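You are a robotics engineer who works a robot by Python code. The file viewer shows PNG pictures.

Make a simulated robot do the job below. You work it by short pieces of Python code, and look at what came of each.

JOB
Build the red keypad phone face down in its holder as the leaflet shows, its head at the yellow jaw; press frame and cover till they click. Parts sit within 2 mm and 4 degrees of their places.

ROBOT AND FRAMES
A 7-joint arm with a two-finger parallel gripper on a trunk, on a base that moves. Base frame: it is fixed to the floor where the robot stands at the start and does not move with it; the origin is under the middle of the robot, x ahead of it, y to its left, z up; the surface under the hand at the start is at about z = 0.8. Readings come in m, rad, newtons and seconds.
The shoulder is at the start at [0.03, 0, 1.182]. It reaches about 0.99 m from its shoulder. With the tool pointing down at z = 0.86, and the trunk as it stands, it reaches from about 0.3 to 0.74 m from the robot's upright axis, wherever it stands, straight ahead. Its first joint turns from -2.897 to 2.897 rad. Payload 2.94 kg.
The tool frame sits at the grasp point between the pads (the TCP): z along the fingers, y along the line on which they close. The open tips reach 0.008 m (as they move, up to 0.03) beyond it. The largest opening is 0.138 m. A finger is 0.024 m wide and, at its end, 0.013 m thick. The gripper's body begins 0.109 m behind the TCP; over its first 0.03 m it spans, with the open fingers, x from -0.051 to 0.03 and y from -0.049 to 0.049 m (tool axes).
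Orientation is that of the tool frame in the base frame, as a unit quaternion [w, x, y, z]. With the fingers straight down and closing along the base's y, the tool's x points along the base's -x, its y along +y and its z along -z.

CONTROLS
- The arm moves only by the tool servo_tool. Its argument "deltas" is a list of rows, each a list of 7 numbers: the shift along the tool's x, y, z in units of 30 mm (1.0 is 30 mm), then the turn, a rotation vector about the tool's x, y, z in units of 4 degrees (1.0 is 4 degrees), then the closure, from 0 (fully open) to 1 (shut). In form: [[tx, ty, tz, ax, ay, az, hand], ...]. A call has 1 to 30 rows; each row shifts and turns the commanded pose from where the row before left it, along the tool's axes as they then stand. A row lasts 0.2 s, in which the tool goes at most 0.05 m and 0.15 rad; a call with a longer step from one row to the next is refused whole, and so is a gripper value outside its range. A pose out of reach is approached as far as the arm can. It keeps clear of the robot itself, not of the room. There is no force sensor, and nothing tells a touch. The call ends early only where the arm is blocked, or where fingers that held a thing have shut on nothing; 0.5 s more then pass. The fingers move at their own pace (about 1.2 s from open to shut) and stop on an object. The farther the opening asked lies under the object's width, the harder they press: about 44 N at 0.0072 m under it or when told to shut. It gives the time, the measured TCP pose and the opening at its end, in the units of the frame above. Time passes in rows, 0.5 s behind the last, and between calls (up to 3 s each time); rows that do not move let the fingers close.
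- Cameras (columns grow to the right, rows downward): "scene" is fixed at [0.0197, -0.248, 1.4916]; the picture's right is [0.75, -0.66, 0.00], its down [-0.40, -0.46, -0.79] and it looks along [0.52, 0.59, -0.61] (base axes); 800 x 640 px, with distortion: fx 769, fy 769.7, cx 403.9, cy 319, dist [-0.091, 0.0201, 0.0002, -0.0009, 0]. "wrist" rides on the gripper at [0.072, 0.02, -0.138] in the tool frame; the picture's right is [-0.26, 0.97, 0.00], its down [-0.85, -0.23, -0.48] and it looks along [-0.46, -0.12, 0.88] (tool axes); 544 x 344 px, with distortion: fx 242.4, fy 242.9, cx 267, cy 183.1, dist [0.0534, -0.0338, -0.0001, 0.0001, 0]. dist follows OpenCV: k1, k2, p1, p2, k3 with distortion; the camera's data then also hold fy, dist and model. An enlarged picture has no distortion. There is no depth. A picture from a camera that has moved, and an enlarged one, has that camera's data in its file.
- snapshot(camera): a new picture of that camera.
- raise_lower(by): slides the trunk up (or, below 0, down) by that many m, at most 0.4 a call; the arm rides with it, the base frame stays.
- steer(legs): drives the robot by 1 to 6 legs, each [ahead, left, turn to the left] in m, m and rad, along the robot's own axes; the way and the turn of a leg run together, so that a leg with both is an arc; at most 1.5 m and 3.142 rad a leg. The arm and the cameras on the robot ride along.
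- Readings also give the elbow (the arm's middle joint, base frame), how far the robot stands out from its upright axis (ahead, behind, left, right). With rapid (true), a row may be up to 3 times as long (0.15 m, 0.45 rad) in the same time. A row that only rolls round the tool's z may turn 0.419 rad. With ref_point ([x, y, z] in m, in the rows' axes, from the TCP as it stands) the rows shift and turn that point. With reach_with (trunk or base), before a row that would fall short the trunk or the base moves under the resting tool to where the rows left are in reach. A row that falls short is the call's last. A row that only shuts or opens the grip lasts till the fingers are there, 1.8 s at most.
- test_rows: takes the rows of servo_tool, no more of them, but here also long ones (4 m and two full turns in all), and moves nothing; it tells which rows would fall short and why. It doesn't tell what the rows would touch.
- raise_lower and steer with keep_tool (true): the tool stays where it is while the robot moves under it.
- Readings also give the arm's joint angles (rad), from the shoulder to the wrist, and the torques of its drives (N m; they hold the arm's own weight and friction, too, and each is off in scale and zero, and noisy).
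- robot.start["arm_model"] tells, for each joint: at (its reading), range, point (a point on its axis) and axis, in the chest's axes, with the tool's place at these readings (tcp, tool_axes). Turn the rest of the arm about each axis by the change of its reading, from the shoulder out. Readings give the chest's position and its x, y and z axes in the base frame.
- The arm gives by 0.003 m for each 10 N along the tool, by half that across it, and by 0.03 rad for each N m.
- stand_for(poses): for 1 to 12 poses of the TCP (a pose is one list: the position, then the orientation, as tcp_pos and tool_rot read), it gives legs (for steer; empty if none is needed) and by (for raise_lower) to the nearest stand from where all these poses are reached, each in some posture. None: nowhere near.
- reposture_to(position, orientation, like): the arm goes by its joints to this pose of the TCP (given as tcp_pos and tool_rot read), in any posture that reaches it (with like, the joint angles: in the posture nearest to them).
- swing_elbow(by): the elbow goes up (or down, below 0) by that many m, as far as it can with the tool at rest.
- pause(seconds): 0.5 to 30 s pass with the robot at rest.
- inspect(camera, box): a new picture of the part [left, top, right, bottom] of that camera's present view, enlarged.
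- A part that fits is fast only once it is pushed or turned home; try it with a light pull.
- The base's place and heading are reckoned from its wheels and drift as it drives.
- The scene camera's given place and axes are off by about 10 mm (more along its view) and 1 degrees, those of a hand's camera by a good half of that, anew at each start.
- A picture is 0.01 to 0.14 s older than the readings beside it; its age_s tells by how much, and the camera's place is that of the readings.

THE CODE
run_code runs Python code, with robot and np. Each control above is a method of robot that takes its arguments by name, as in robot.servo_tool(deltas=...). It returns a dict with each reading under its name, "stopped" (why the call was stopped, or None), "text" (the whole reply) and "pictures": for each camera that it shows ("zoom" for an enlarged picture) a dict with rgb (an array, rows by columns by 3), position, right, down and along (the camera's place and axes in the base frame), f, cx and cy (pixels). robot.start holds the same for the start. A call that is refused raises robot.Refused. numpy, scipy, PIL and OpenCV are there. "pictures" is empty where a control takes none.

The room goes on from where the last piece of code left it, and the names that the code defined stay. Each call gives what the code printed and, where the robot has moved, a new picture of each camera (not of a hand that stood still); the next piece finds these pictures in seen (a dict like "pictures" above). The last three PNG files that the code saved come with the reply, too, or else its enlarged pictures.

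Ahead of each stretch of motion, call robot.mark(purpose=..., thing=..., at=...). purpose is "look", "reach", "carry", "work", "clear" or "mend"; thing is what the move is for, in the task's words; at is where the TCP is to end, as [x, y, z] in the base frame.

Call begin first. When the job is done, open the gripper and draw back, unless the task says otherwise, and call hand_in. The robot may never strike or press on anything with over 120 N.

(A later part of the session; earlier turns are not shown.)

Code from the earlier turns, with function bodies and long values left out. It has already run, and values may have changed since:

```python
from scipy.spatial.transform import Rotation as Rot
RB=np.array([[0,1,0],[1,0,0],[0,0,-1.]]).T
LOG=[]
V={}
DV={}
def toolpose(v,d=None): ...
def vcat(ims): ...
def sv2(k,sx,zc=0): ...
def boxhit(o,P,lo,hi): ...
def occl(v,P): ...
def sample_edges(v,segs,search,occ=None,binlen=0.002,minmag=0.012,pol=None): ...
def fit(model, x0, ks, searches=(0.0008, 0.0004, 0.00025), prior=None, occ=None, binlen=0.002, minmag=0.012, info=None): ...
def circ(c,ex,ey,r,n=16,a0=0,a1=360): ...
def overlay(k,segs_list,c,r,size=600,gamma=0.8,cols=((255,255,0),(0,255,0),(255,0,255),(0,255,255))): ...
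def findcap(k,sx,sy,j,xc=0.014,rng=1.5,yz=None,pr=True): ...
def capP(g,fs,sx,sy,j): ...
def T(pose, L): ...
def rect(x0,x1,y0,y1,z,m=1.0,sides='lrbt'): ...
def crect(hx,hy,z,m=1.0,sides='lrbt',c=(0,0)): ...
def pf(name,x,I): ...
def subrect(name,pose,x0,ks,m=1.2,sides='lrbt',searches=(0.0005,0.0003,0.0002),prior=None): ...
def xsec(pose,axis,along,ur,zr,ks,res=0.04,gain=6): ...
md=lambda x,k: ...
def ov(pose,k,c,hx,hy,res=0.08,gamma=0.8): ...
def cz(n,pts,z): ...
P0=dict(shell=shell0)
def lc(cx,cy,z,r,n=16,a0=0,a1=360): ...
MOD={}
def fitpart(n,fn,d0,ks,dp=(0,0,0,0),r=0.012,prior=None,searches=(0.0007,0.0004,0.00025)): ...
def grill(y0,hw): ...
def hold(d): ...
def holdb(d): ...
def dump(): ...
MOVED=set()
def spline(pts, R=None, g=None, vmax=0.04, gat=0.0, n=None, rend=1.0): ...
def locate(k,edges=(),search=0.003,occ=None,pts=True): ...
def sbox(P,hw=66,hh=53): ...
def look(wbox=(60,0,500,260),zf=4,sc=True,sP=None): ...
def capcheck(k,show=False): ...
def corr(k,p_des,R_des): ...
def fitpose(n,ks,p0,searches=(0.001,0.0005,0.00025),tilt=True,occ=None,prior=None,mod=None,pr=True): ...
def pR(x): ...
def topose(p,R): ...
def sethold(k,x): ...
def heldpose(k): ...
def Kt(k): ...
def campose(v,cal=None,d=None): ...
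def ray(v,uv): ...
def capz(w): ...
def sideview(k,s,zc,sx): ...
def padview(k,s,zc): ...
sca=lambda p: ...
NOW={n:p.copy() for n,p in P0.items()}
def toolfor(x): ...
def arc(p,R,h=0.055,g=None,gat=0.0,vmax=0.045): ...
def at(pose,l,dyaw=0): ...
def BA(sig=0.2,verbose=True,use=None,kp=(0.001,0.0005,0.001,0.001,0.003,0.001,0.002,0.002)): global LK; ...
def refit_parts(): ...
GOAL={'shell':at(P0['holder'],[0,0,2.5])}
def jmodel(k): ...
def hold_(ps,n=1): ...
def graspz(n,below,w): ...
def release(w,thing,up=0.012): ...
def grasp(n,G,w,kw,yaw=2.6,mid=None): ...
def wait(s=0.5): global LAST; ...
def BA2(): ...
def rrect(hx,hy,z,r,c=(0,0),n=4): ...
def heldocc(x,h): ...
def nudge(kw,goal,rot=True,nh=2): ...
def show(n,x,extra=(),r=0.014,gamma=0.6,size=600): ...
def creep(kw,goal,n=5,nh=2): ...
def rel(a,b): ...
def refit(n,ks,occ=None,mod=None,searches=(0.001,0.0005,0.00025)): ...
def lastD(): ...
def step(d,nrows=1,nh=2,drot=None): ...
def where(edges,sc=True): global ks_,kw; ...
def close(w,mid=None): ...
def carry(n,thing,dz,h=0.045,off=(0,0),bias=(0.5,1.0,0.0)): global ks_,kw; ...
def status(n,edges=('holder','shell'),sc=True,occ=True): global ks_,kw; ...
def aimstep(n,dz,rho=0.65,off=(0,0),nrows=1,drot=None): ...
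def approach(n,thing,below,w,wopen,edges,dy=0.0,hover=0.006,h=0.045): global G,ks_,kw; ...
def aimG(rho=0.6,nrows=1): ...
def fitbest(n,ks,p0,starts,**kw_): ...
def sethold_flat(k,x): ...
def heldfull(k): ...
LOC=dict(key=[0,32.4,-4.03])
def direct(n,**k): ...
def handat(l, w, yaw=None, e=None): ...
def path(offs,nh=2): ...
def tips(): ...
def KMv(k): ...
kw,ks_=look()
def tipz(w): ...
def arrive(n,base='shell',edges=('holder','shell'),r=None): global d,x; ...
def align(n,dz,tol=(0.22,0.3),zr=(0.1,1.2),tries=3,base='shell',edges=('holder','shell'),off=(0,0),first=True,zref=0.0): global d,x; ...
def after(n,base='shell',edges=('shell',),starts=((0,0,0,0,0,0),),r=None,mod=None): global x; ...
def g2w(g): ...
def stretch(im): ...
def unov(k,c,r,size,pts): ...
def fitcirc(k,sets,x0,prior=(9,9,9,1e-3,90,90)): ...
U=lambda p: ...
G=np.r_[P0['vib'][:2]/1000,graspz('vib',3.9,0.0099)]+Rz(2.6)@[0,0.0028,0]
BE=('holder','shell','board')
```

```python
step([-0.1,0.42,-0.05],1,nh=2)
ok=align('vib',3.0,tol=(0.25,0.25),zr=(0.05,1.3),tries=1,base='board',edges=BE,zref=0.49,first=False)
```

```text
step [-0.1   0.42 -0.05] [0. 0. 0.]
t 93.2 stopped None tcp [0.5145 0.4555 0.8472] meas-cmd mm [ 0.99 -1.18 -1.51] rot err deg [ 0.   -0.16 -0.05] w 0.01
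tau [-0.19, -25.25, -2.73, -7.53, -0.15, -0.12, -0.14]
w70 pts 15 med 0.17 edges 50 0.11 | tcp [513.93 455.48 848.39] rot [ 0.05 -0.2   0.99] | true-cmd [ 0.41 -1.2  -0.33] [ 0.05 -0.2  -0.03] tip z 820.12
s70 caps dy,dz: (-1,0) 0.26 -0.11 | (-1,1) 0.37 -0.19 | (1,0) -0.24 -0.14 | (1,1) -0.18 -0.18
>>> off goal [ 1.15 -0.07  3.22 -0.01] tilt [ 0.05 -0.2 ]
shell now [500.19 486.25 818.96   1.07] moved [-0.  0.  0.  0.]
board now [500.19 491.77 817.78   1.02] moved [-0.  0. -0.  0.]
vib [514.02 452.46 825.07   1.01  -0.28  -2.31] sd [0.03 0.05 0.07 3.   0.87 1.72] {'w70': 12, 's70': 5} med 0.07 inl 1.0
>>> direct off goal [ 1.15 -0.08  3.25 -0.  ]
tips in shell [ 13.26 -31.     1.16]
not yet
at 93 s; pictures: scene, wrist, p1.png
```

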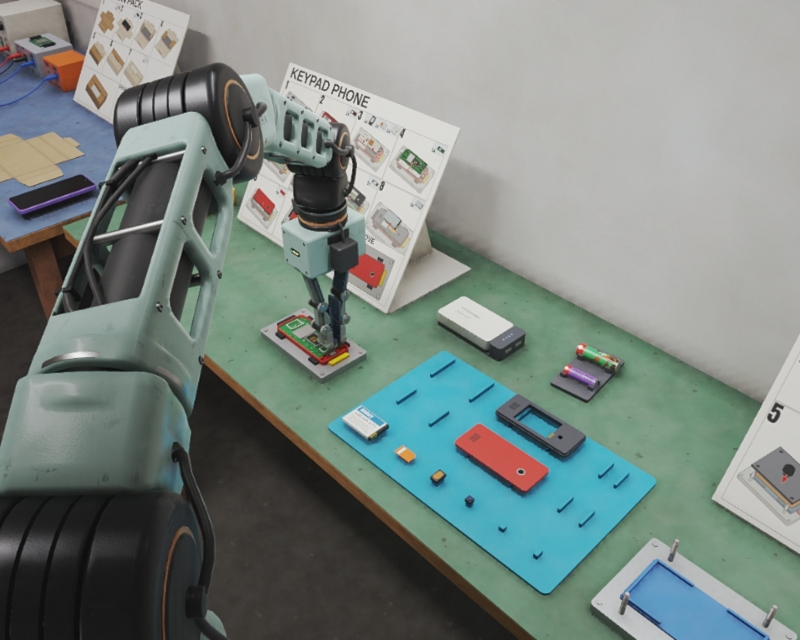

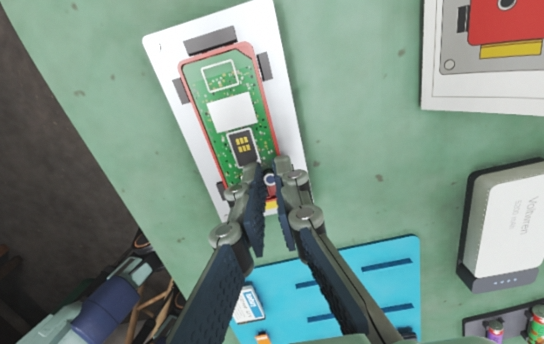

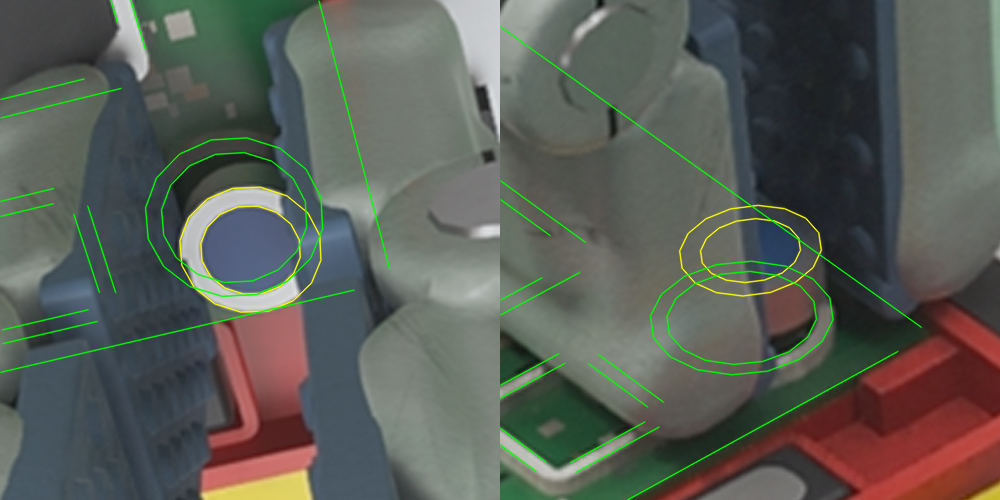

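```python
step([0,0,0],1,nh=2,drot=[0.1,2.3,0])
ok=align('vib',3.0,tol=(0.3,0.25),zr=(0.05,1.3),tries=1,base='board',edges=BE,zref=0.49,first=False)
xh=heldpose(kw); print('bottom off',rel(np.r_[T(xh,[0,0,-4])*1000,0],GOAL['vib']))
```

```text
step [0. 0. 0.] [0.1 2.3 0. ]
t 94.0 stopped None tcp [0.514  0.4551 0.8467] meas-cmd mm [ 0.49 -1.58 -2.01] rot err deg [ 0.2  -0.03  0.03] w 0.01
tau [-0.42, -25.06, -2.42, -8.17, -0.16, -0.05, -0.08]
w71 pts 15 med 0.19 edges 49 0.19 | tcp [513.4  454.99 847.97] rot [0.28 2.29 1.  ] | true-cmd [-0.12 -1.69 -0.74] [ 0.16 -0.01 -0.02] tip z 819.73
s71 caps dy,dz: (-1,0) 0.36 -0.25 | (-1,1) 0.38 -0.27 | (1,0) -0.14 -0.27 | (1,1) -0.14 -0.28
>>> off goal [-0.39 -0.47  2.81  0.01] tilt [0.3  2.29]
shell now [500.17 486.24 818.96   1.07] moved [-0.02 -0.01  0.    0.01]
board now [500.19 491.77 817.78   1.02] moved [-0.   -0.   -0.    0.01]
vib [512.5  452.09 824.76   1.02  -0.25  -0.19] sd [0.04 0.06 0.08 3.   1.03 1.86] {'w71': 11, 's71': 5} med 0.1 inl 1.0
>>> direct off goal [-0.38 -0.42  2.94 -0.  ]
tips in shell [ 11.51 -31.34   0.77]
not yet
bottom off [-0.57 -0.45 -1.18 -1.02]
at 94 s; pictures: scene, wrist, p1.png
```

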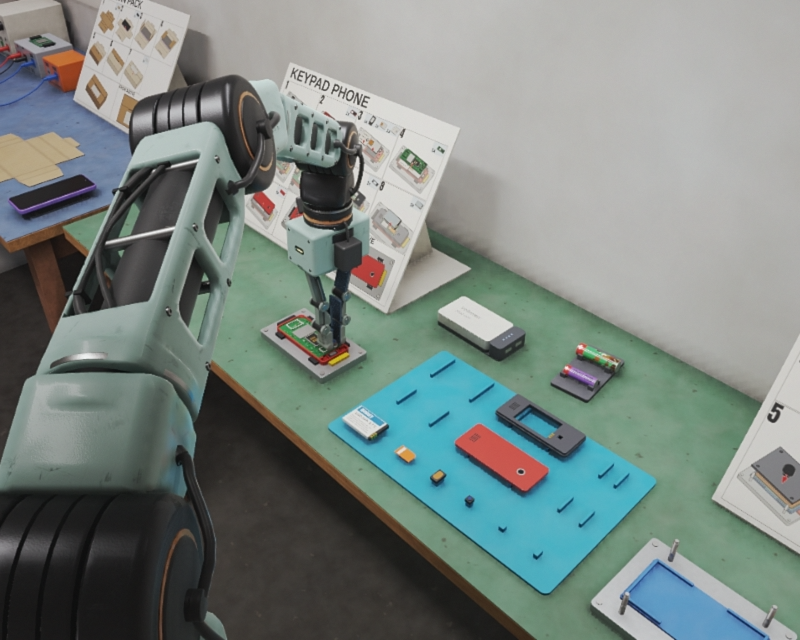

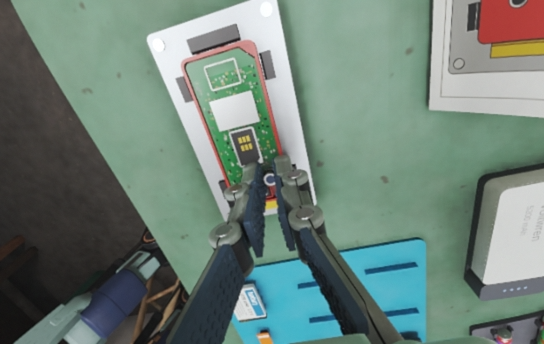

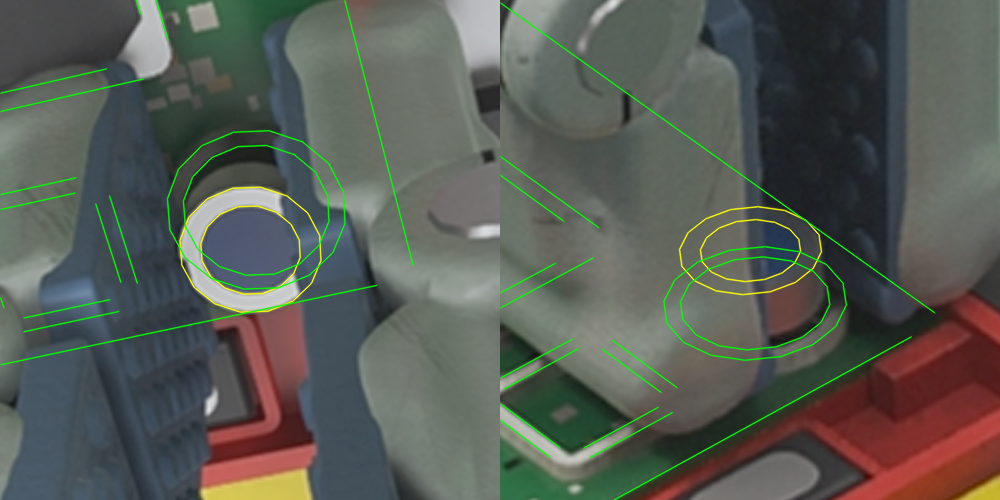

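```python
step([0,0,0],1,nh=2,drot=[0.7,-0.9,0])
ok=align('vib',3.0,tol=(0.3,0.25),zr=(0.0,1.3),tries=1,base='board',edges=BE,zref=0.49,first=False)
xh=heldpose(kw); print('bottom off',rel(np.r_[T(xh,[0,0,-4])*1000,0],GOAL['vib']))
```

```text
step [0. 0. 0.] [ 0.7 -0.9  0. ]
t 94.7 stopped None tcp [0.514  0.4557 0.8475] meas-cmd mm [ 0.49 -0.98 -1.21] rot err deg [-0.16 -0.1   0.1 ] w 0.01
tau [-0.4, -25.4, -2.86, -7.58, -0.19, -0.09, -0.07]
w72 pts 15 med 0.21 edges 48 0.17 | tcp [513.37 455.74 848.63] rot [0.58 1.35 1.01] | true-cmd [-0.15 -0.94 -0.08] [-0.23 -0.04 -0.02] tip z 820.38
s72 caps dy,dz: (-1,0) 0.28 -0.02 | (-1,1) 0.34 -0.09 | (1,0) -0.24 -0.01 | (1,1) -0.24 -0.06
>>> off goal [-0.05  0.4   3.45  0.01] tilt [0.59 1.35]
shell now [500.2  486.22 818.96   1.08] moved [ 0.03 -0.01  0.    0.01]
board now [500.2  491.75 817.78   1.03] moved [ 0.01 -0.02 -0.    0.01]
vib [512.81 452.91 825.25   1.03   0.21  -0.76] sd [0.03 0.05 0.07 3.   0.86 1.68] {'w72': 12, 's72': 5} med 0.06 inl 1.0
>>> direct off goal [-0.07  0.41  3.43  0.  ]
tips in shell [ 11.93 -30.43   1.42]
not yet
bottom off [-0.15  0.47 -0.55 -1.03]
at 95 s; pictures: scene, wrist, p1.png
```

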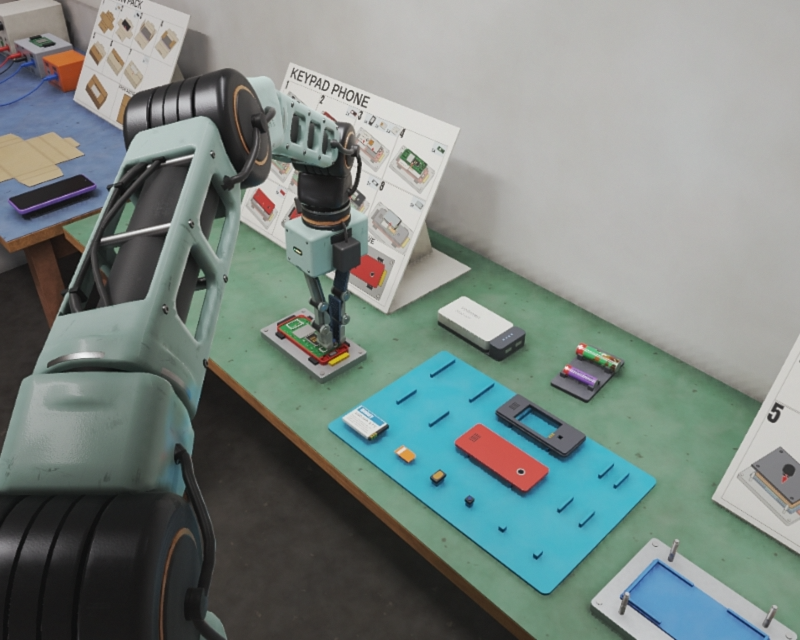

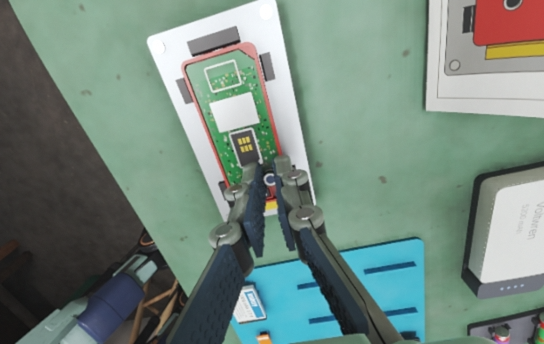

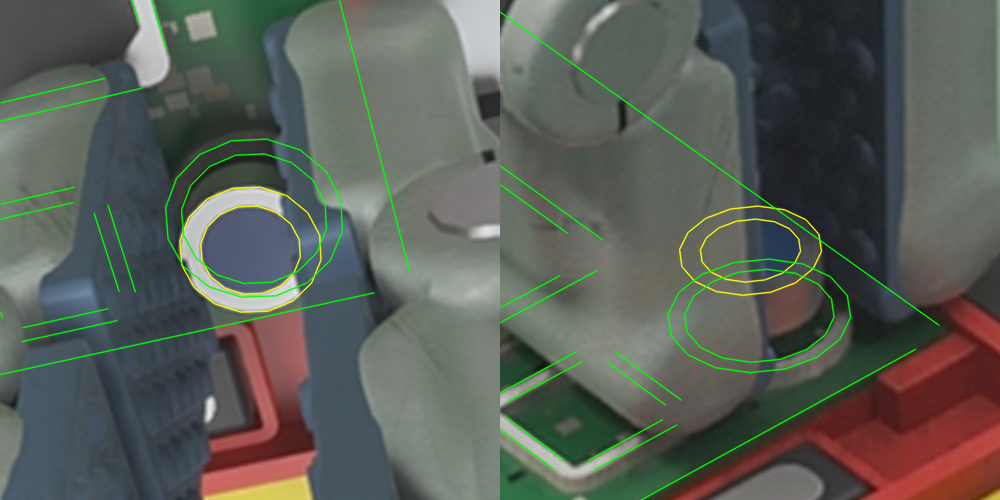

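```python
Mb=np.array(MOD['board']); rr=np.linalg.norm(Mb[:,0,:2]-LOC['vib'][:2],axis=1); print(np.unique(rr[rr<7.5].round(2)))
for s in sorted(DV):
    if s-1 in DV and s>=2:
        a,b=LOG[s-2],LOG[s-1]; dp=(b['cmd']['p']-a['cmd']['p'])*1000
        if np.linalg.norm(dp)>15: 
            print(s,'big -> e',(DV[s][:3]*1000).round(2)); continue
        dr=np.degrees(Rot.from_matrix(b['cmd']['R']@a['cmd']['R'].T).as_rotvec())
        dq=np.array(b['r']['joint angles'])-np.array(a['r']['joint angles'])
        print(s,b['r']['time'],'dp',dp.round(2),'dr',dr.round(2),'dg',round(b['cmd']['g']-a['cmd']['g'],2),'| de',((DV[s]-DV[s-1])[:3]*1000).round(2),np.degrees((DV[s]-DV[s-1])[3:]).round(2),'| e',(DV[s][:3]*1000).round(2))
```

```text
[5.41 6.61]
2 big -> e [-0.06 -0.13  0.18]
3 big -> e [-0.09  0.46  0.01]
4 7.9 dp [  0.16  -0.49 -10.84] dr [-0.07 -0.18 -0.33] dg 0.11 | de [-0.68 -0.21  0.19] [-0.21 -0.27 -0.15] | e [-0.77  0.26  0.2 ]
5 big -> e [-0.73  0.55 -0.02]
6 11.3 dp [ 0.69 -0.47 -7.57] dr [-0.11 -0.18 -0.05] dg 0.0 | de [ 0.46 -0.25 -0.14] [-0.01  0.18  0.02] | e [-0.27  0.29 -0.17]
7 12.0 dp [0. 0. 0.] dr [0. 0. 0.] dg -0.09 | de [0.37 0.44 0.  ] [-0.01 -0.06  0.01] | e [ 0.1   0.73 -0.16]
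8 big -> e [ 0.77  0.22 -0.48]
9 17.7 dp [-1.16  1.84 -7.51] dr [ 0.03 -0.15 -0.  ] dg 0.09 | de [-1.   -0.81  0.6 ] [-0.09  0.15 -0.02] | e [-0.23 -0.59  0.11]
10 18.2 dp [0. 0. 0.] dr [0. 0. 0.] dg 0.0 | de [ 0.03 -0.26 -0.01] [ 0.02  0.04 -0.01] | e [-0.2  -0.84  0.11]
11 18.7 dp [0. 0. 0.] dr [0. 0. 0.] dg 0.0 | de [ 0.27 -0.11 -0.03] [-0.02 -0.06  0.01] | e [ 0.07 -0.96  0.08]
12 19.2 dp [0. 0. 0.] dr [0. 0. 0.] dg 0.0 | de [-0.   -0.   -0.01] [-0. -0.  0.] | e [ 0.07 -0.96  0.07]
13 19.7 dp [0. 0. 0.] dr [0. 0. 0.] dg 0.0 | de [-0.   -0.01 -0.01] [ 0.01 -0.    0.  ] | e [ 0.07 -0.97  0.06]
14 20.0 dp [0. 0. 0.] dr [0. 0. 0.] dg 0.0 | de [-0.    0.01  0.01] [-0.01  0.   -0.  ] | e [ 0.07 -0.96  0.07]
15 20.3 dp [0. 0. 0.] dr [0. 0. 0.] dg 0.0 | de [-0.   -0.01 -0.  ] [ 0.01 -0.    0.  ] | e [ 0.06 -0.97  0.06]
16 21.0 dp [0. 0. 0.] dr [0. 0. 0.] dg 0.0 | de [0.   0.01 0.01] [ 0.  0. -0.] | e [ 0.07 -0.96  0.08]
17 21.5 dp [0. 0. 0.] dr [0. 0. 0.] dg 0.0 | de [-0.23  0.06  0.02] [ 0.02  0.04 -0.  ] | e [-0.16 -0.9   0.1 ]
18 big -> e [2.25 2.53 0.54]
19 26.0 dp [0. 0. 0.] dr [0. 0. 0.] dg 0.0 | de [-0.   -0.1   0.07] [0.   0.01 0.  ] | e [2.25 2.43 0.61]
20 26.7 dp [-2.37 -2.65 -1.97] dr [-0.3  -0.19 -0.02] dg 0.0 | de [-0.98 -0.12  0.47] [-0.4   0.12  0.02] | e [1.27 2.31 1.08]
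21 27.4 dp [ 1.03  0.3  -1.27] dr [0. 0. 0.] dg 0.0 | de [-0.17 -0.98 -0.56] [ 0.02 -0.   -0.  ] | e [1.1  1.33 0.52]
22 28.9 dp [0.17 0.97 0.36] dr [0. 0. 0.] dg 0.0 | de [-0.26 -0.97 -0.39] [-0.01 -0.    0.  ] | e [0.83 0.36 0.13]
23 29.8 dp [0.26 0.98 0.39] dr [0. 0. 0.] dg 0.0 | de [-0.29  0.44 -0.38] [ 0.01 -0.   -0.  ] | e [ 0.54  0.8  -0.25]
24 30.7 dp [ 0.36 -0.44  0.38] dr [0. 0. 0.] dg 0.0 | de [-0.42  0.44 -0.37] [0.   0.01 0.  ] | e [ 0.12  1.25 -0.63]
25 31.6 dp [-0.36  0.44  0.  ] dr [-0.85 -0.85  0.  ] dg 0.0 | de [ 0.26 -0.36 -0.01] [ 0.17  0.1  -0.01] | e [ 0.38  0.88 -0.63]
26 32.2 dp [0. 0. 0.] dr [0. 0. 0.] dg -0.05 | de [0.08 0.05 0.26] [-0.02  0.    0.  ] | e [ 0.46  0.94 -0.37]
27 big -> e [0.27 1.43 0.36]
28 36.6 dp [ 0.    0.   -8.55] dr [0. 0. 0.] dg 0.0 | de [-0.54  0.01 -0.4 ] [-0.06  0.03 -0.01] | e [-0.27  1.44 -0.04]
29 37.7 dp [0. 0. 0.] dr [0. 0. 0.] dg 0.1 | de [-0.01  0.11 -0.03] [ 0.06 -0.02  0.3 ] | e [-0.28  1.55 -0.07]
30 big -> e [-0.97 -0.01  0.03]
31 43.3 dp [ 1.45  1.05 -3.  ] dr [0. 0. 0.] dg 0.0 | de [1.39 0.28 0.46] [-0.   -0.02 -0.  ] | e [0.42 0.28 0.49]
32 44.2 dp [-1.21 -0.35 -0.47] dr [0. 0. 0.] dg 0.0 | de [-0.28  0.31 -0.56] [-0.    0.02  0.  ] | e [ 0.14  0.59 -0.06]
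33 44.8 dp [0. 0. 0.] dr [0. 0. 0.] dg -0.07 | de [-0.02 -0.03 -0.  ] [ 0.01 -0.01  0.  ] | e [ 0.12  0.56 -0.07]
34 big -> e [-0.98  0.53  0.08]
35 49.4 dp [ 0.65 -0.02 -2.02] dr [0. 0. 0.] dg 0.0 | de [0.03 0.84 0.07] [-0.03 -0.03 -0.01] | e [-0.95  1.37  0.15]
36 50.4 dp [0. 0. 0.] dr [0. 0. 0.] dg 0.1 | de [ 0.71 -0.78 -0.08] [ 0.02  0.03 -0.01] | e [-0.24  0.59  0.07]
37 big -> e [ 0.68  0.13 -0.45]
38 55.4 dp [-0.43  0.17 -1.79] dr [0. 0. 0.] dg 0.0 | de [-0.37  0.37  0.05] [ 0.04  0.   -0.  ] | e [ 0.3  0.5 -0.4]
39 56.4 dp [0. 0. 0.] dr [0. 0. 0.] dg 0.0 | de [-0.04  0.09  0.13] [-0.01  0.    0.01] | e [ 0.26  0.59 -0.28]
40 57.3 dp [0. 0. 0.] dr [-0.65 -0.    0.  ] dg 0.0 | de [-0.57 -0.65  0.  ] [-0.06 -0.06  0.  ] | e [-0.3  -0.07 -0.27]
41 58.2 dp [0.7 0.7 0. ] dr [0. 0. 0.] dg 0.0 | de [-0.34 -1.16  0.39] [-0.    0.02 -0.  ] | e [-0.64 -1.22  0.12]
42 59.1 dp [ 0.17  0.27 -0.35] dr [0.63 0.   0.  ] dg 0.0 | de [0.26 0.48 0.28] [0.11 0.04 0.  ] | e [-0.39 -0.74  0.41]
43 59.7 dp [0. 0. 0.] dr [0. 0. 0.] dg -0.07 | de [0.06 0.03 0.05] [ 0.01  0.01 -0.  ] | e [-0.33 -0.71  0.45]
44 60.2 dp [0. 0. 0.] dr [0. 0. 0.] dg 0.0 | de [-0.03 -0.02 -0.06] [-0. -0.  0.] | e [-0.35 -0.73  0.39]
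45 61.9 dp [ 1.77  0.02 -0.3 ] dr [0. 0. 0.] dg 0.33 | de [-0.23  1.38  0.67] [ 0.01 -0.   -0.01] | e [-0.58  0.66  1.06]
46 63.2 dp [-2.5 -1.9 -3.3] dr [0. 0. 0.] dg 0.0 | de [1.15 0.14 0.83] [ 0.2  -0.16  0.01] | e [0.57 0.79 1.89]
47 64.3 dp [-2.8 -2.  -0.2] dr [0. 0. 0.] dg 0.0 | de [-0.55 -0.48 -0.19] [-0.07  0.04 -0.01] | e [0.02 0.31 1.7 ]
48 big -> e [-2.82 -1.12  6.98]
49 66.3 dp [-12.87  -0.74   2.34] dr [0. 0. 0.] dg -0.19 | de [ 3.54  0.29 -8.27] [-0.02  0.01 -0.  ] | e [ 0.72 -0.83 -1.29]
50 67.2 dp [ 0.   0.3 -1.7] dr [0. 0. 0.] dg 0.0 | de [ 0.06 -0.15  0.74] [-0.01 -0.    0.01] | e [ 0.78 -0.97 -0.55]
51 68.3 dp [-9.55 -7.54 -1.  ] dr [0. 0. 0.] dg 0.0 | de [-1.19  0.39 -0.46] [-0.02 -0.01  0.03] | e [-0.41 -0.58 -1.01]
52 big -> e [ 0.33  0.92 -1.54]
53 71.7 dp [-0.18  0.35 -1.22] dr [0. 0. 0.] dg 0.0 | de [ 0.14 -0.3   0.8 ] [-0.02 -0.02 -0.01] | e [ 0.47  0.63 -0.74]
54 72.7 dp [0. 0. 0.] dr [0. 0. 0.] dg 0.09 | de [-0.01 -0.04  0.02] [ 0.01 -0.   -0.  ] | e [ 0.46  0.59 -0.72]
55 big -> e [-0.22  0.15 -0.7 ]
56 75.9 dp [ 0.25  0.03 -2.63] dr [0. 0. 0.] dg 0.0 | de [-0.13 -0.2  -0.06] [ 0.07 -0.02  0.01] | e [-0.35 -0.05 -0.75]
57 76.8 dp [0.08 0.1  0.04] dr [0. 0. 0.] dg 0.0 | de [-0.08 -0.14 -0.  ] [-0.01  0.   -0.  ] | e [-0.44 -0.18 -0.76]
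58 77.7 dp [0. 0. 0.] dr [ 0.25 -0.6   0.08] dg 0.0 | de [ 0.1  -0.22  0.62] [ 0.34  0.08 -0.07] | e [-0.34 -0.4  -0.14]
61 big -> e [-0.34  0.07  0.57]
62 83.3 dp [ 0.26 -0.04 -2.82] dr [0. 0. 0.] dg 0.0 | de [ 0.24  0.74 -0.38] [-0.03 -0.01 -0.02] | e [-0.09  0.8   0.19]
63 84.3 dp [0. 0. 0.] dr [0. 0. 0.] dg 0.09 | de [ 0.14 -0.27  1.21] [ 0.   -0.    0.01] | e [0.04 0.53 1.4 ]
64 85.6 dp [0.  0.  2.7] dr [0. 0. 0.] dg -0.08 | de [-0.02 -1.19 -2.54] [-0.02  0.09  0.01] | e [ 0.02 -0.66 -1.15]
65 86.5 dp [-1.1  -0.06 -3.75] dr [0. 0. 0.] dg 0.0 | de [ 0.41  0.77 -0.16] [ 0.03 -0.08  0.01] | e [ 0.43  0.12 -1.31]
66 87.5 dp [0. 0. 0.] dr [0. 0. 0.] dg 0.08 | de [-0.06 -0.01  0.04] [ 0. -0. -0.] | e [ 0.37  0.1  -1.26]
67 big -> e [-2.28  0.01 -0.9 ]
68 91.8 dp [ 1.47 -0.09 -2.45] dr [0. 0. 0.] dg 0.0 | de [ 1.3  -0.81  0.35] [ 0.03 -0.02  0.02] | e [-0.97 -0.8  -0.55]
69 92.5 dp [-0.65  0.75 -0.15] dr [0. 0. 0.] dg 0.0 | de [ 0.53 -0.7   0.18] [-0.01  0.   -0.  ] | e [-0.44 -1.5  -0.38]
70 93.2 dp [-0.1   0.42 -0.05] dr [0. 0. 0.] dg 0.0 | de [0.85 0.29 0.05] [ 0.   -0.01 -0.  ] | e [ 0.41 -1.2  -0.33]
71 94.0 dp [0. 0. 0.] dr [0.1 2.3 0. ] dg 0.0 | de [-0.53 -0.49 -0.41] [0.11 0.19 0.01] | e [-0.12 -1.69 -0.74]
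72 94.7 dp [0. 0. 0.] dr [ 0.7 -0.9 -0. ] dg 0.0 | de [-0.03  0.75  0.66] [-0.39 -0.03  0.  ] | e [-0.15 -0.94 -0.08]
at 95 s; pictures: none, as the robot has not moved
```

```python
rows=[]
for s in sorted(DV):
    k='w%d'%s
    if k not in V: continue
    p,R=toolpose(V[k]); rows.append(np.r_[s,p*1000,np.degrees(Rot.from_matrix(R@RB.T).as_rotvec()),LOG[s-1]['cmd']['p']*1000,np.array(LOG[s-1]['r']['tcp_pos'])*1000,np.degrees(Rot.from_matrix(LOG[s-1]['cmd']['R']@RB.T).as_rotvec())])
rows=np.array(rows); H=rows[(rows[:,2]>400)&~np.isin(rows[:,0],[46,47,48])]
np.set_printoptions(linewidth=200,suppress=True)
print(H.round(2))
qs=np.arange(0.3,1.5,0.0005)
for nm,D in (('holder',H),('all',rows)):
  for a in (1,2,3):
    sc=np.array([abs(np.exp(2j*np.pi*D[:,a]/q).mean()) for q in qs]); o=np.argsort(-sc)[:6]; print(nm,a,[(round(qs[i],4),round(sc[i],2)) for i in o])
```

```text
[[  5.   499.68 486.57 851.03  -0.08  -0.23   0.96 500.41 486.02 851.05 500.   486.6  850.7   -0.21  -0.35   0.93]
 [  6.   500.83 485.84 843.31  -0.2   -0.23   0.93 501.1  485.55 843.48 500.3  486.8  842.7   -0.33  -0.52   0.87]
 [  7.   501.2  486.29 843.31  -0.22  -0.29   0.94 501.1  485.55 843.48 500.7  487.3  842.7   -0.33  -0.52   0.87]
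 [ 18.   504.21 441.36 851.34   0.3    0.18   0.55 501.96 438.83 850.8  505.2  441.3  851.2   -0.04   0.16   0.3 ]
 [ 19.   504.21 441.26 851.42   0.3    0.19   0.55 501.96 438.83 850.8  505.2  441.2  851.3   -0.04   0.16   0.3 ]
 [ 20.   500.86 438.49 849.92  -0.4    0.12   0.55 499.59 436.17 848.84 500.6  440.1  850.1   -0.34  -0.03   0.28]
 [ 21.   501.72 437.8  848.08  -0.38   0.12   0.55 500.62 436.47 847.56 501.7  437.8  847.9   -0.34  -0.03   0.28]
 [ 22.   501.63 437.81 848.05  -0.39   0.12   0.55 500.79 437.44 847.93 501.6  437.8  847.9   -0.34  -0.03   0.28]
 [ 23.   501.6  439.22 848.06  -0.39   0.12   0.55 501.06 438.42 848.32 501.3  439.6  848.1   -0.34  -0.03   0.28]
 [ 24.   501.54 439.22 848.07  -0.38   0.12   0.55 501.42 437.98 848.7  501.3  439.6  848.1   -0.34  -0.03   0.28]
 [ 25.   501.43 439.3  848.06  -1.06  -0.62   0.54 501.06 438.42 848.7  501.2  439.7  848.1   -1.19  -0.88   0.28]
 [ 26.   501.51 439.35 848.32  -1.08  -0.62   0.54 501.06 438.42 848.7  501.3  439.7  848.4   -1.19  -0.88   0.28]
 [ 30.   499.09 469.99 853.05  -0.02   0.01   0.98 500.06 470.   853.01 498.7  470.   852.9    0.    -0.     0.81]
 [ 31.   501.93 471.33 850.51  -0.03  -0.01   0.98 501.51 471.05 850.01 503.   471.5  850.5    0.    -0.     0.81]
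 [ 32.   500.44 471.28 849.48  -0.03   0.01   0.98 500.3  470.7  849.54 500.3  470.5  847.9    0.    -0.     0.81]
 [ 33.   500.42 471.25 849.47  -0.02  -0.01   0.98 500.3  470.7  849.54 500.3  470.5  847.9    0.    -0.     0.81]
 [ 37.   500.41 519.16 851.33   0.05   0.14   1.06 499.73 519.03 851.78 500.5  519.4  851.1   -0.    -0.     1.  ]
 [ 38.   499.61 519.7  849.59   0.09   0.14   1.06 499.3  519.2  850.   499.7  521.1  849.4   -0.    -0.     1.  ]
 [ 39.   499.57 519.79 849.72   0.08   0.14   1.07 499.3  519.2  850.   499.7  521.2  849.4   -0.    -0.     1.  ]
 [ 40.   499.   519.14 849.72  -0.63   0.09   1.07 499.3  519.2  850.   499.8  519.4  849.4   -0.65   0.01   1.  ]
 [ 41.   499.36 518.68 850.12  -0.63   0.1    1.07 500.   519.9  850.   500.1  519.1  849.7   -0.65   0.01   1.  ]
 [ 42.   499.79 519.44 850.05   0.11   0.14   1.07 500.18 520.17 849.64 500.1  520.   849.9   -0.02   0.     1.  ]
 [ 43.   499.85 519.47 850.1    0.12   0.15   1.07 500.18 520.17 849.64 500.1  520.   850.    -0.02   0.     1.  ]
 [ 44.   499.83 519.45 850.03   0.12   0.15   1.07 500.18 520.17 849.64 500.1  520.   849.9   -0.02   0.     1.  ]
 [ 45.   501.37 520.85 850.4    0.13   0.14   1.06 501.95 520.19 849.34 502.3  521.6  850.1   -0.02   0.     1.  ]
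 [ 49.   498.18 525.43 850.51  -0.06  -0.03   0.98 497.47 526.26 851.8  497.7  525.6  850.5   -0.02   0.     1.  ]
 [ 50.   498.25 525.58 849.54  -0.07  -0.04   0.99 497.47 526.56 850.1  498.2  526.8  849.7   -0.02   0.     1.  ]
 [ 51.   487.51 518.43 848.08  -0.09  -0.05   1.01 487.91 519.02 849.1  487.9  518.6  847.7   -0.02   0.     1.  ]
 [ 55.   499.65 493.06 852.2   -0.31   0.1    1.02 499.87 492.91 852.9  500.1  493.5  850.9   -0.    -0.     1.06]
 [ 56.   499.77 492.9  849.52  -0.23   0.08   1.03 500.13 492.95 850.28 499.2  493.9  849.1   -0.    -0.     1.06]
 [ 57.   499.77 492.86 849.56  -0.24   0.08   1.02 500.21 493.05 850.31 499.2  493.9  849.1   -0.    -0.     1.06]
 [ 58.   499.87 492.64 850.17   0.34  -0.45   1.03 500.21 493.05 850.31 500.9  493.3  848.8    0.24  -0.6    1.14]
 [ 60.   499.9  492.58 850.22   0.34  -0.45   1.03 500.21 493.05 850.31 500.9  493.2  848.9    0.24  -0.6    1.14]
 [ 67.   510.52 455.61 850.46   0.03  -0.18   0.98 512.8  455.6  851.36 509.9  456.8  851.4   -0.    -0.     1.02]
 [ 68.   513.29 454.71 848.36   0.05  -0.19   0.99 514.26 455.51 848.91 513.6  454.9  847.9   -0.    -0.     1.02]
 [ 69.   513.17 454.76 848.38   0.04  -0.19   0.99 513.61 456.26 848.76 513.4  455.   847.9   -0.    -0.     1.02]
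 [ 70.   513.93 455.48 848.39   0.05  -0.2    0.99 513.51 456.68 848.71 514.5  455.5  847.2   -0.    -0.     1.02]
 [ 71.   513.4  454.99 847.97   0.28   2.29   1.   513.51 456.68 848.71 514.   455.1  846.7    0.12   2.3    1.02]
 [ 72.   513.37 455.74 848.63   0.58   1.35   1.01 513.51 456.68 848.71 514.   455.7  847.5    0.81   1.39   1.03]]
holder 1 [(np.float64(0.8925), np.float64(0.44)), (np.float64(0.893), np.float64(0.44)), (np.float64(0.892), np.float64(0.44)), (np.float64(0.8935), np.float64(0.44)), (np.float64(0.8915), np.float64(0.44)), (np.float64(0.894), np.float64(0.44))]
holder 2 [(np.float64(0.3535), np.float64(0.48)), (np.float64(1.0285), np.float64(0.43)), (np.float64(1.028), np.float64(0.43)), (np.float64(1.029), np.float64(0.43)), (np.float64(1.0275), np.float64(0.43)), (np.float64(1.0295), np.float64(0.43))]
holder 3 [(np.float64(0.3), np.float64(0.47)), (np.float64(0.3005), np.float64(0.45)), (np.float64(0.301), np.float64(0.43)), (np.float64(0.3015), np.float64(0.42)), (np.float64(0.302), np.float64(0.4)), (np.float64(0.422), np.float64(0.39))]
all 1 [(np.float64(0.645), np.float64(0.46)), (np.float64(0.6445), np.float64(0.45)), (np.float64(0.6455), np.float64(0.43)), (np.float64(0.644), np.float64(0.4)), (np.float64(0.5595), np.float64(0.39)), (np.float64(0.559), np.float64(0.38))]
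all 2 [(np.float64(0.332), np.float64(0.4)), (np.float64(0.656), np.float64(0.37)), (np.float64(0.9075), np.float64(0.37)), (np.float64(0.908), np.float64(0.36)), (np.float64(0.346), np.float64(0.36)), (np.float64(0.7125), np.float64(0.36))]
all 3 [(np.float64(0.419), np.float64(0.36)), (np.float64(0.417), np.float64(0.34)), (np.float64(0.421), np.float64(0.33)), (np.float64(0.4875), np.float64(0.31)), (np.float64(0.4175), np.float64(0.3)), (np.float64(0.336), np.float64(0.3))]
at 95 s; pictures: none, as the robot has not moved
```

```python
release(0.013,'vibration motor')
after('vib',base='board',edges=('shell','board'),starts=((0,0,0,0,0,0),(0,0.3,0.8,0,9,0),(0,0.3,0,0,0,0)))
```

```text
t 95.3 stopped None tcp [0.5142 0.4556 0.8474] meas-cmd mm [ 0.69 -1.08 -1.31] rot err deg [-0.16 -0.1   0.1 ] w 0.0133
w73 pts 15 med 0.19 edges 48 0.17 | tcp [513.59 455.58 848.54] rot [0.56 1.34 1.02] | true-cmd [ 0.07 -1.11 -0.17] [-0.25 -0.05 -0.01] tip z 819.92
s73 caps dy,dz: (-1,0) -0.01 0.09 | (-1,1) 0.04 0.06 | (1,0) 0.14 0.10 | (1,1) 0.18 0.06
shell now [500.2  486.23 818.96   1.09] moved [0.   0.01 0.   0.01]
board now [500.2  491.76 817.78   1.04] moved [ 0.    0.01 -0.    0.01]
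[512.8  452.69 821.77   1.04  -0.33  -0.44] {'w73': 22, 's73': 11} 0.06 33
[512.81 452.71 821.79   1.05   0.1   -0.16] {'w73': 22, 's73': 11} 0.08 33
[512.8  452.69 821.77   1.04  -0.33  -0.43] {'w73': 22, 's73': 11} 0.06 33
in board [ 11.89 -39.28   3.99   0.  ] off [-0.09  0.19 -0.05  0.  ] tilt [-0.33 -0.44]
at 95 s; pictures: scene, wrist, p1.png
```

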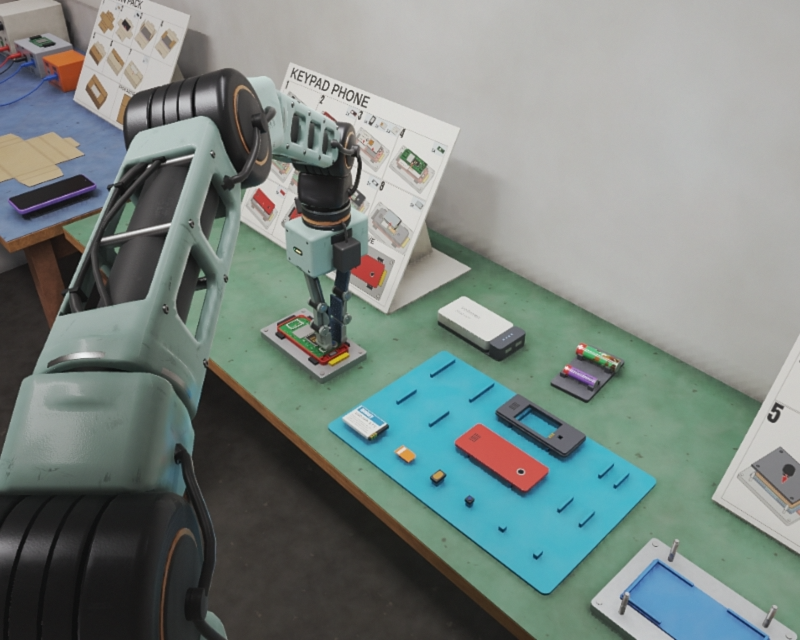

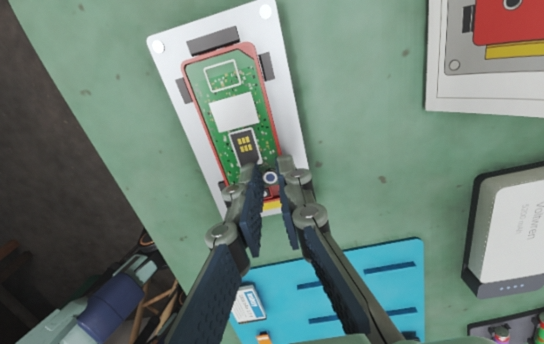

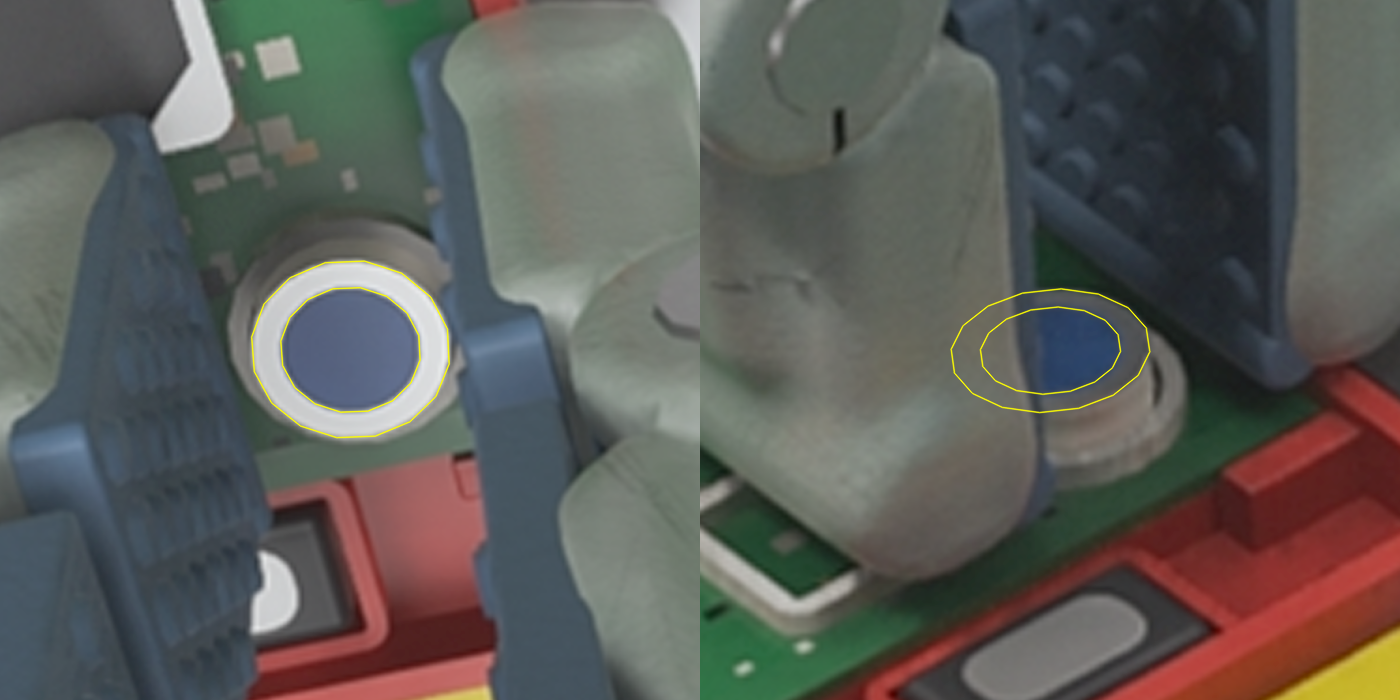

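```python
EM=np.array([0.0,0.0,-0.4])
approach('cam','camera module',3.4,0.0083,0.017,['cam','spk','cover'],dy=3.0,hover=0.0,h=0.04)
```

```text
t 98.2 stopped None tcp [0.4564 0.1257 0.8404] meas-cmd mm [ 0.4  -1.41 -0.04] rot err deg [-0.24  0.18  0.04] w 0.0174
w74 pts 2 med 0.21 edges 126 0.13 | tcp [456.55 126.84 840.85] rot [-0.13  0.09  2.57] | true-cmd [ 0.55 -0.27  0.41] [-0.13  0.19  0.02] tip z 811.82
w74 caps dy,dz: (-1,0) -0.01 0.01 | (-1,1) -0.03 -0.00 | (1,0) -0.01 -0.04 | (1,1) -0.01 0.01
s74 caps dy,dz: (-1,0) -0.17 0.11 | (-1,1) -0.19 0.07 | (1,0) -0.15 0.08 | (1,1) -0.22 0.03
off grasp [ 0.55 -0.27  0.81]
at 98 s; pictures: scene, wrist, p1.png
```

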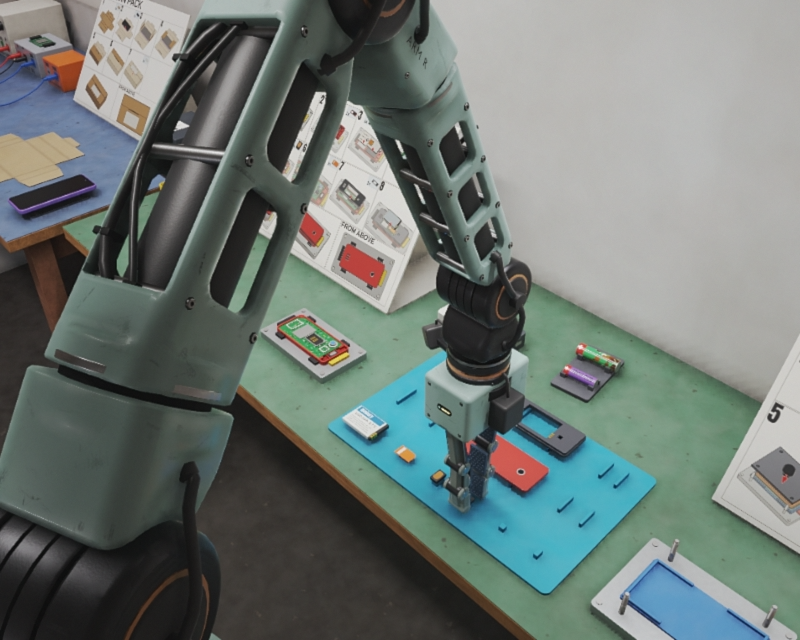

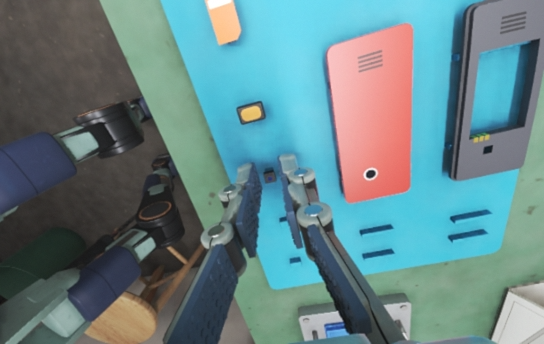

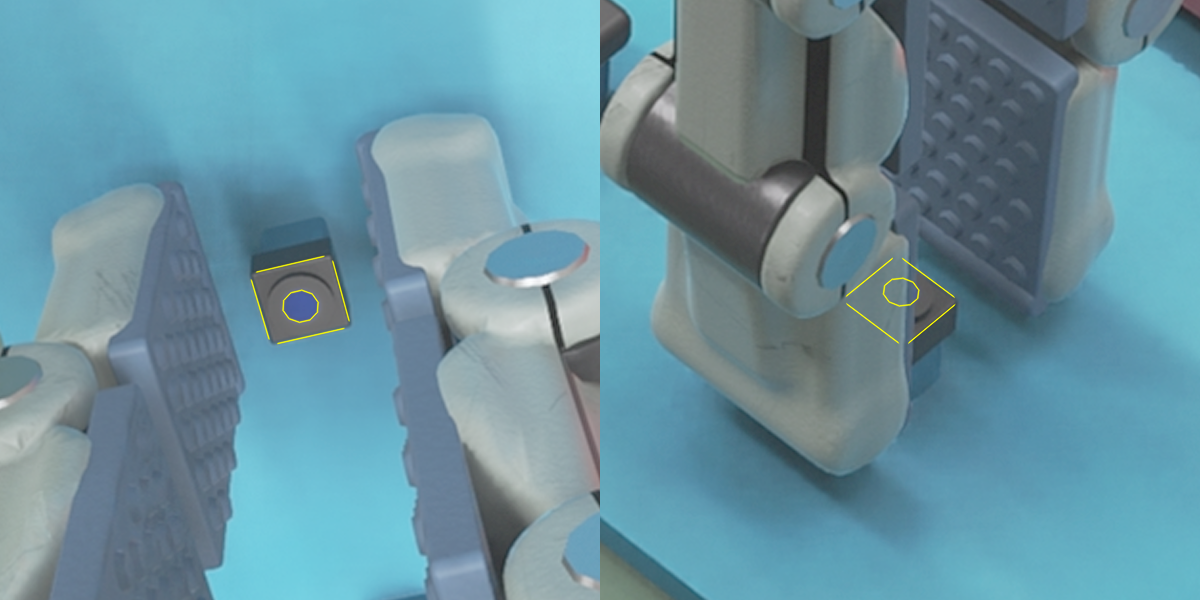

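```python
step([-0.5,0.4,-1.1],1,nh=2)
p,R=where(['cam','spk','cover']); print('off grasp',((p-G)*1000).round(2))
```

```text
step [-0.5  0.4 -1.1] [0. 0. 0.]
t 98.9 stopped None tcp [0.4565 0.1274 0.8392] meas-cmd mm [ 1.   -0.11 -0.14] rot err deg [-0.24  0.18  0.04] w 0.0174
tau [-0.42, -18.03, -1.91, -4.4, -0.16, -0.06, -0.08]
w75 pts 2 med 0.21 edges 126 0.12 | tcp [455.64 127.57 839.08] rot [-0.13  0.08  2.57] | true-cmd [ 0.13  0.06 -0.26] [-0.13  0.18  0.02] tip z 810.05
s75 caps dy,dz: (-1,0) -0.18 -0.19 | (-1,1) -0.19 -0.28 | (1,0) -0.09 -0.20 | (1,1) -0.17 -0.26
off grasp [-0.37  0.46 -0.96]
at 99 s; pictures: scene, wrist, 1583_zoom.png, 1584_zoom.png, 1585_zoom.png
```

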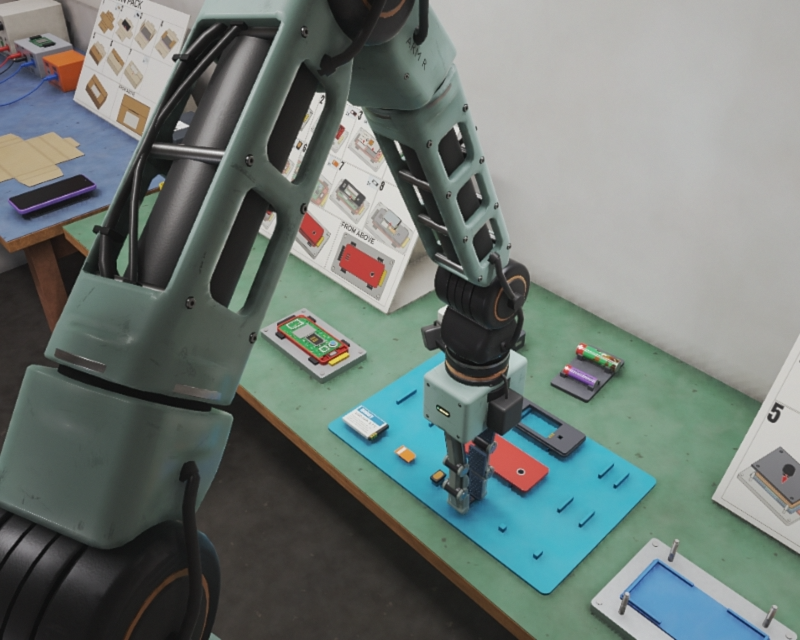

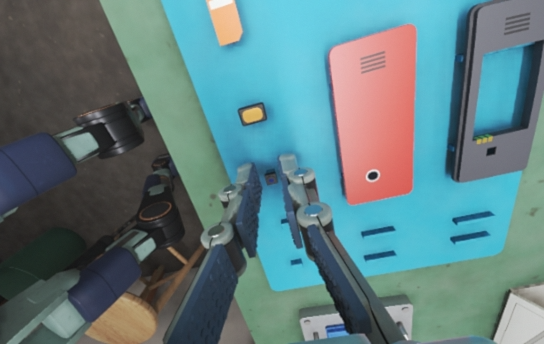

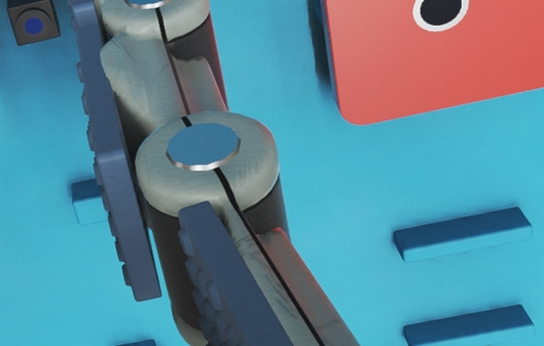

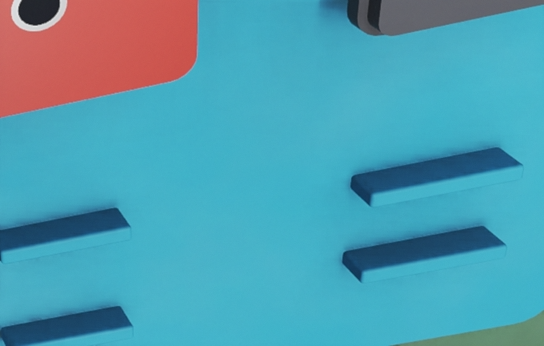

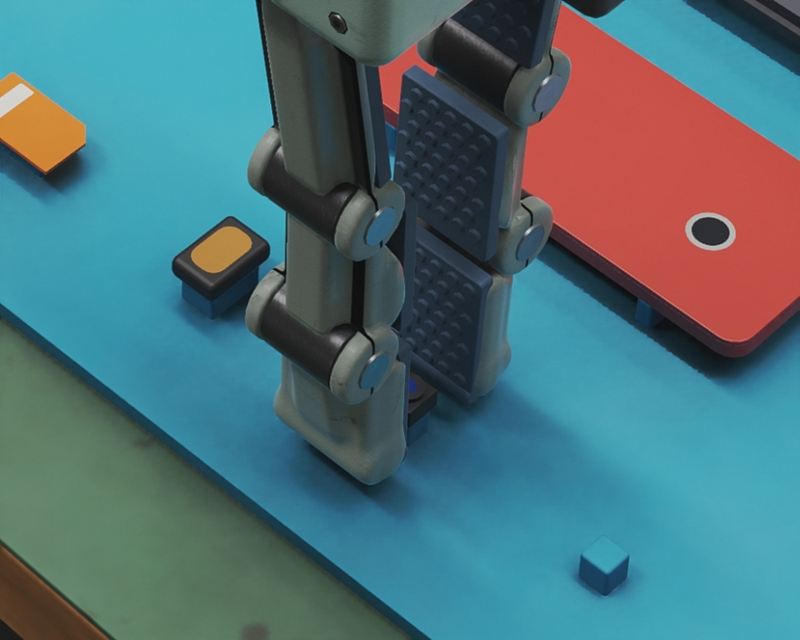

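```python
close(0.0058,mid=0.0125); MOVED.add('cam')
p,R=where(['spk','cover','sim'])
x=fitpose('cam',[kw],P0['cam']+[-0.35,0,0.05,0],(0.0005,0.0003,0.0002),prior=[3,3,0.1,0.3,1,1])
show('cam',x,r=0.012,size=700)
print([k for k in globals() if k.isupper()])
```

```text
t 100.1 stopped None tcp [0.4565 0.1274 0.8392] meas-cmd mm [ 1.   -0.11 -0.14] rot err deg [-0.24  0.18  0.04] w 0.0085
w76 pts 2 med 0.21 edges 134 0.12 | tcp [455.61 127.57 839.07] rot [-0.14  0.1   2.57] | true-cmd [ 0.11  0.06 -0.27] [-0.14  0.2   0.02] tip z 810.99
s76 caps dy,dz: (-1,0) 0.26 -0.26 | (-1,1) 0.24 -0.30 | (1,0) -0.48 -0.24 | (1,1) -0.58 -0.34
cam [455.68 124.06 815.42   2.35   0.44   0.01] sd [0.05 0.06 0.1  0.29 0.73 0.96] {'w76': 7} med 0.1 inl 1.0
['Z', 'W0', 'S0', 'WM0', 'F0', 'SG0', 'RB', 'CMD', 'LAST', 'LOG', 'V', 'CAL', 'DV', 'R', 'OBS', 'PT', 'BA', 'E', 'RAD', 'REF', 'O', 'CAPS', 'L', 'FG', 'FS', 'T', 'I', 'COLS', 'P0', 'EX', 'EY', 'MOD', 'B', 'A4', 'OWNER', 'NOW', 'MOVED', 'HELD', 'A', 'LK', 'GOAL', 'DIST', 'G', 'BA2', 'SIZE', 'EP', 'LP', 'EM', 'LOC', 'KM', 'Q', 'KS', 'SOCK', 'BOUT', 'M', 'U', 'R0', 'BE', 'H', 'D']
at 100 s; pictures: scene, wrist, p1.png
```

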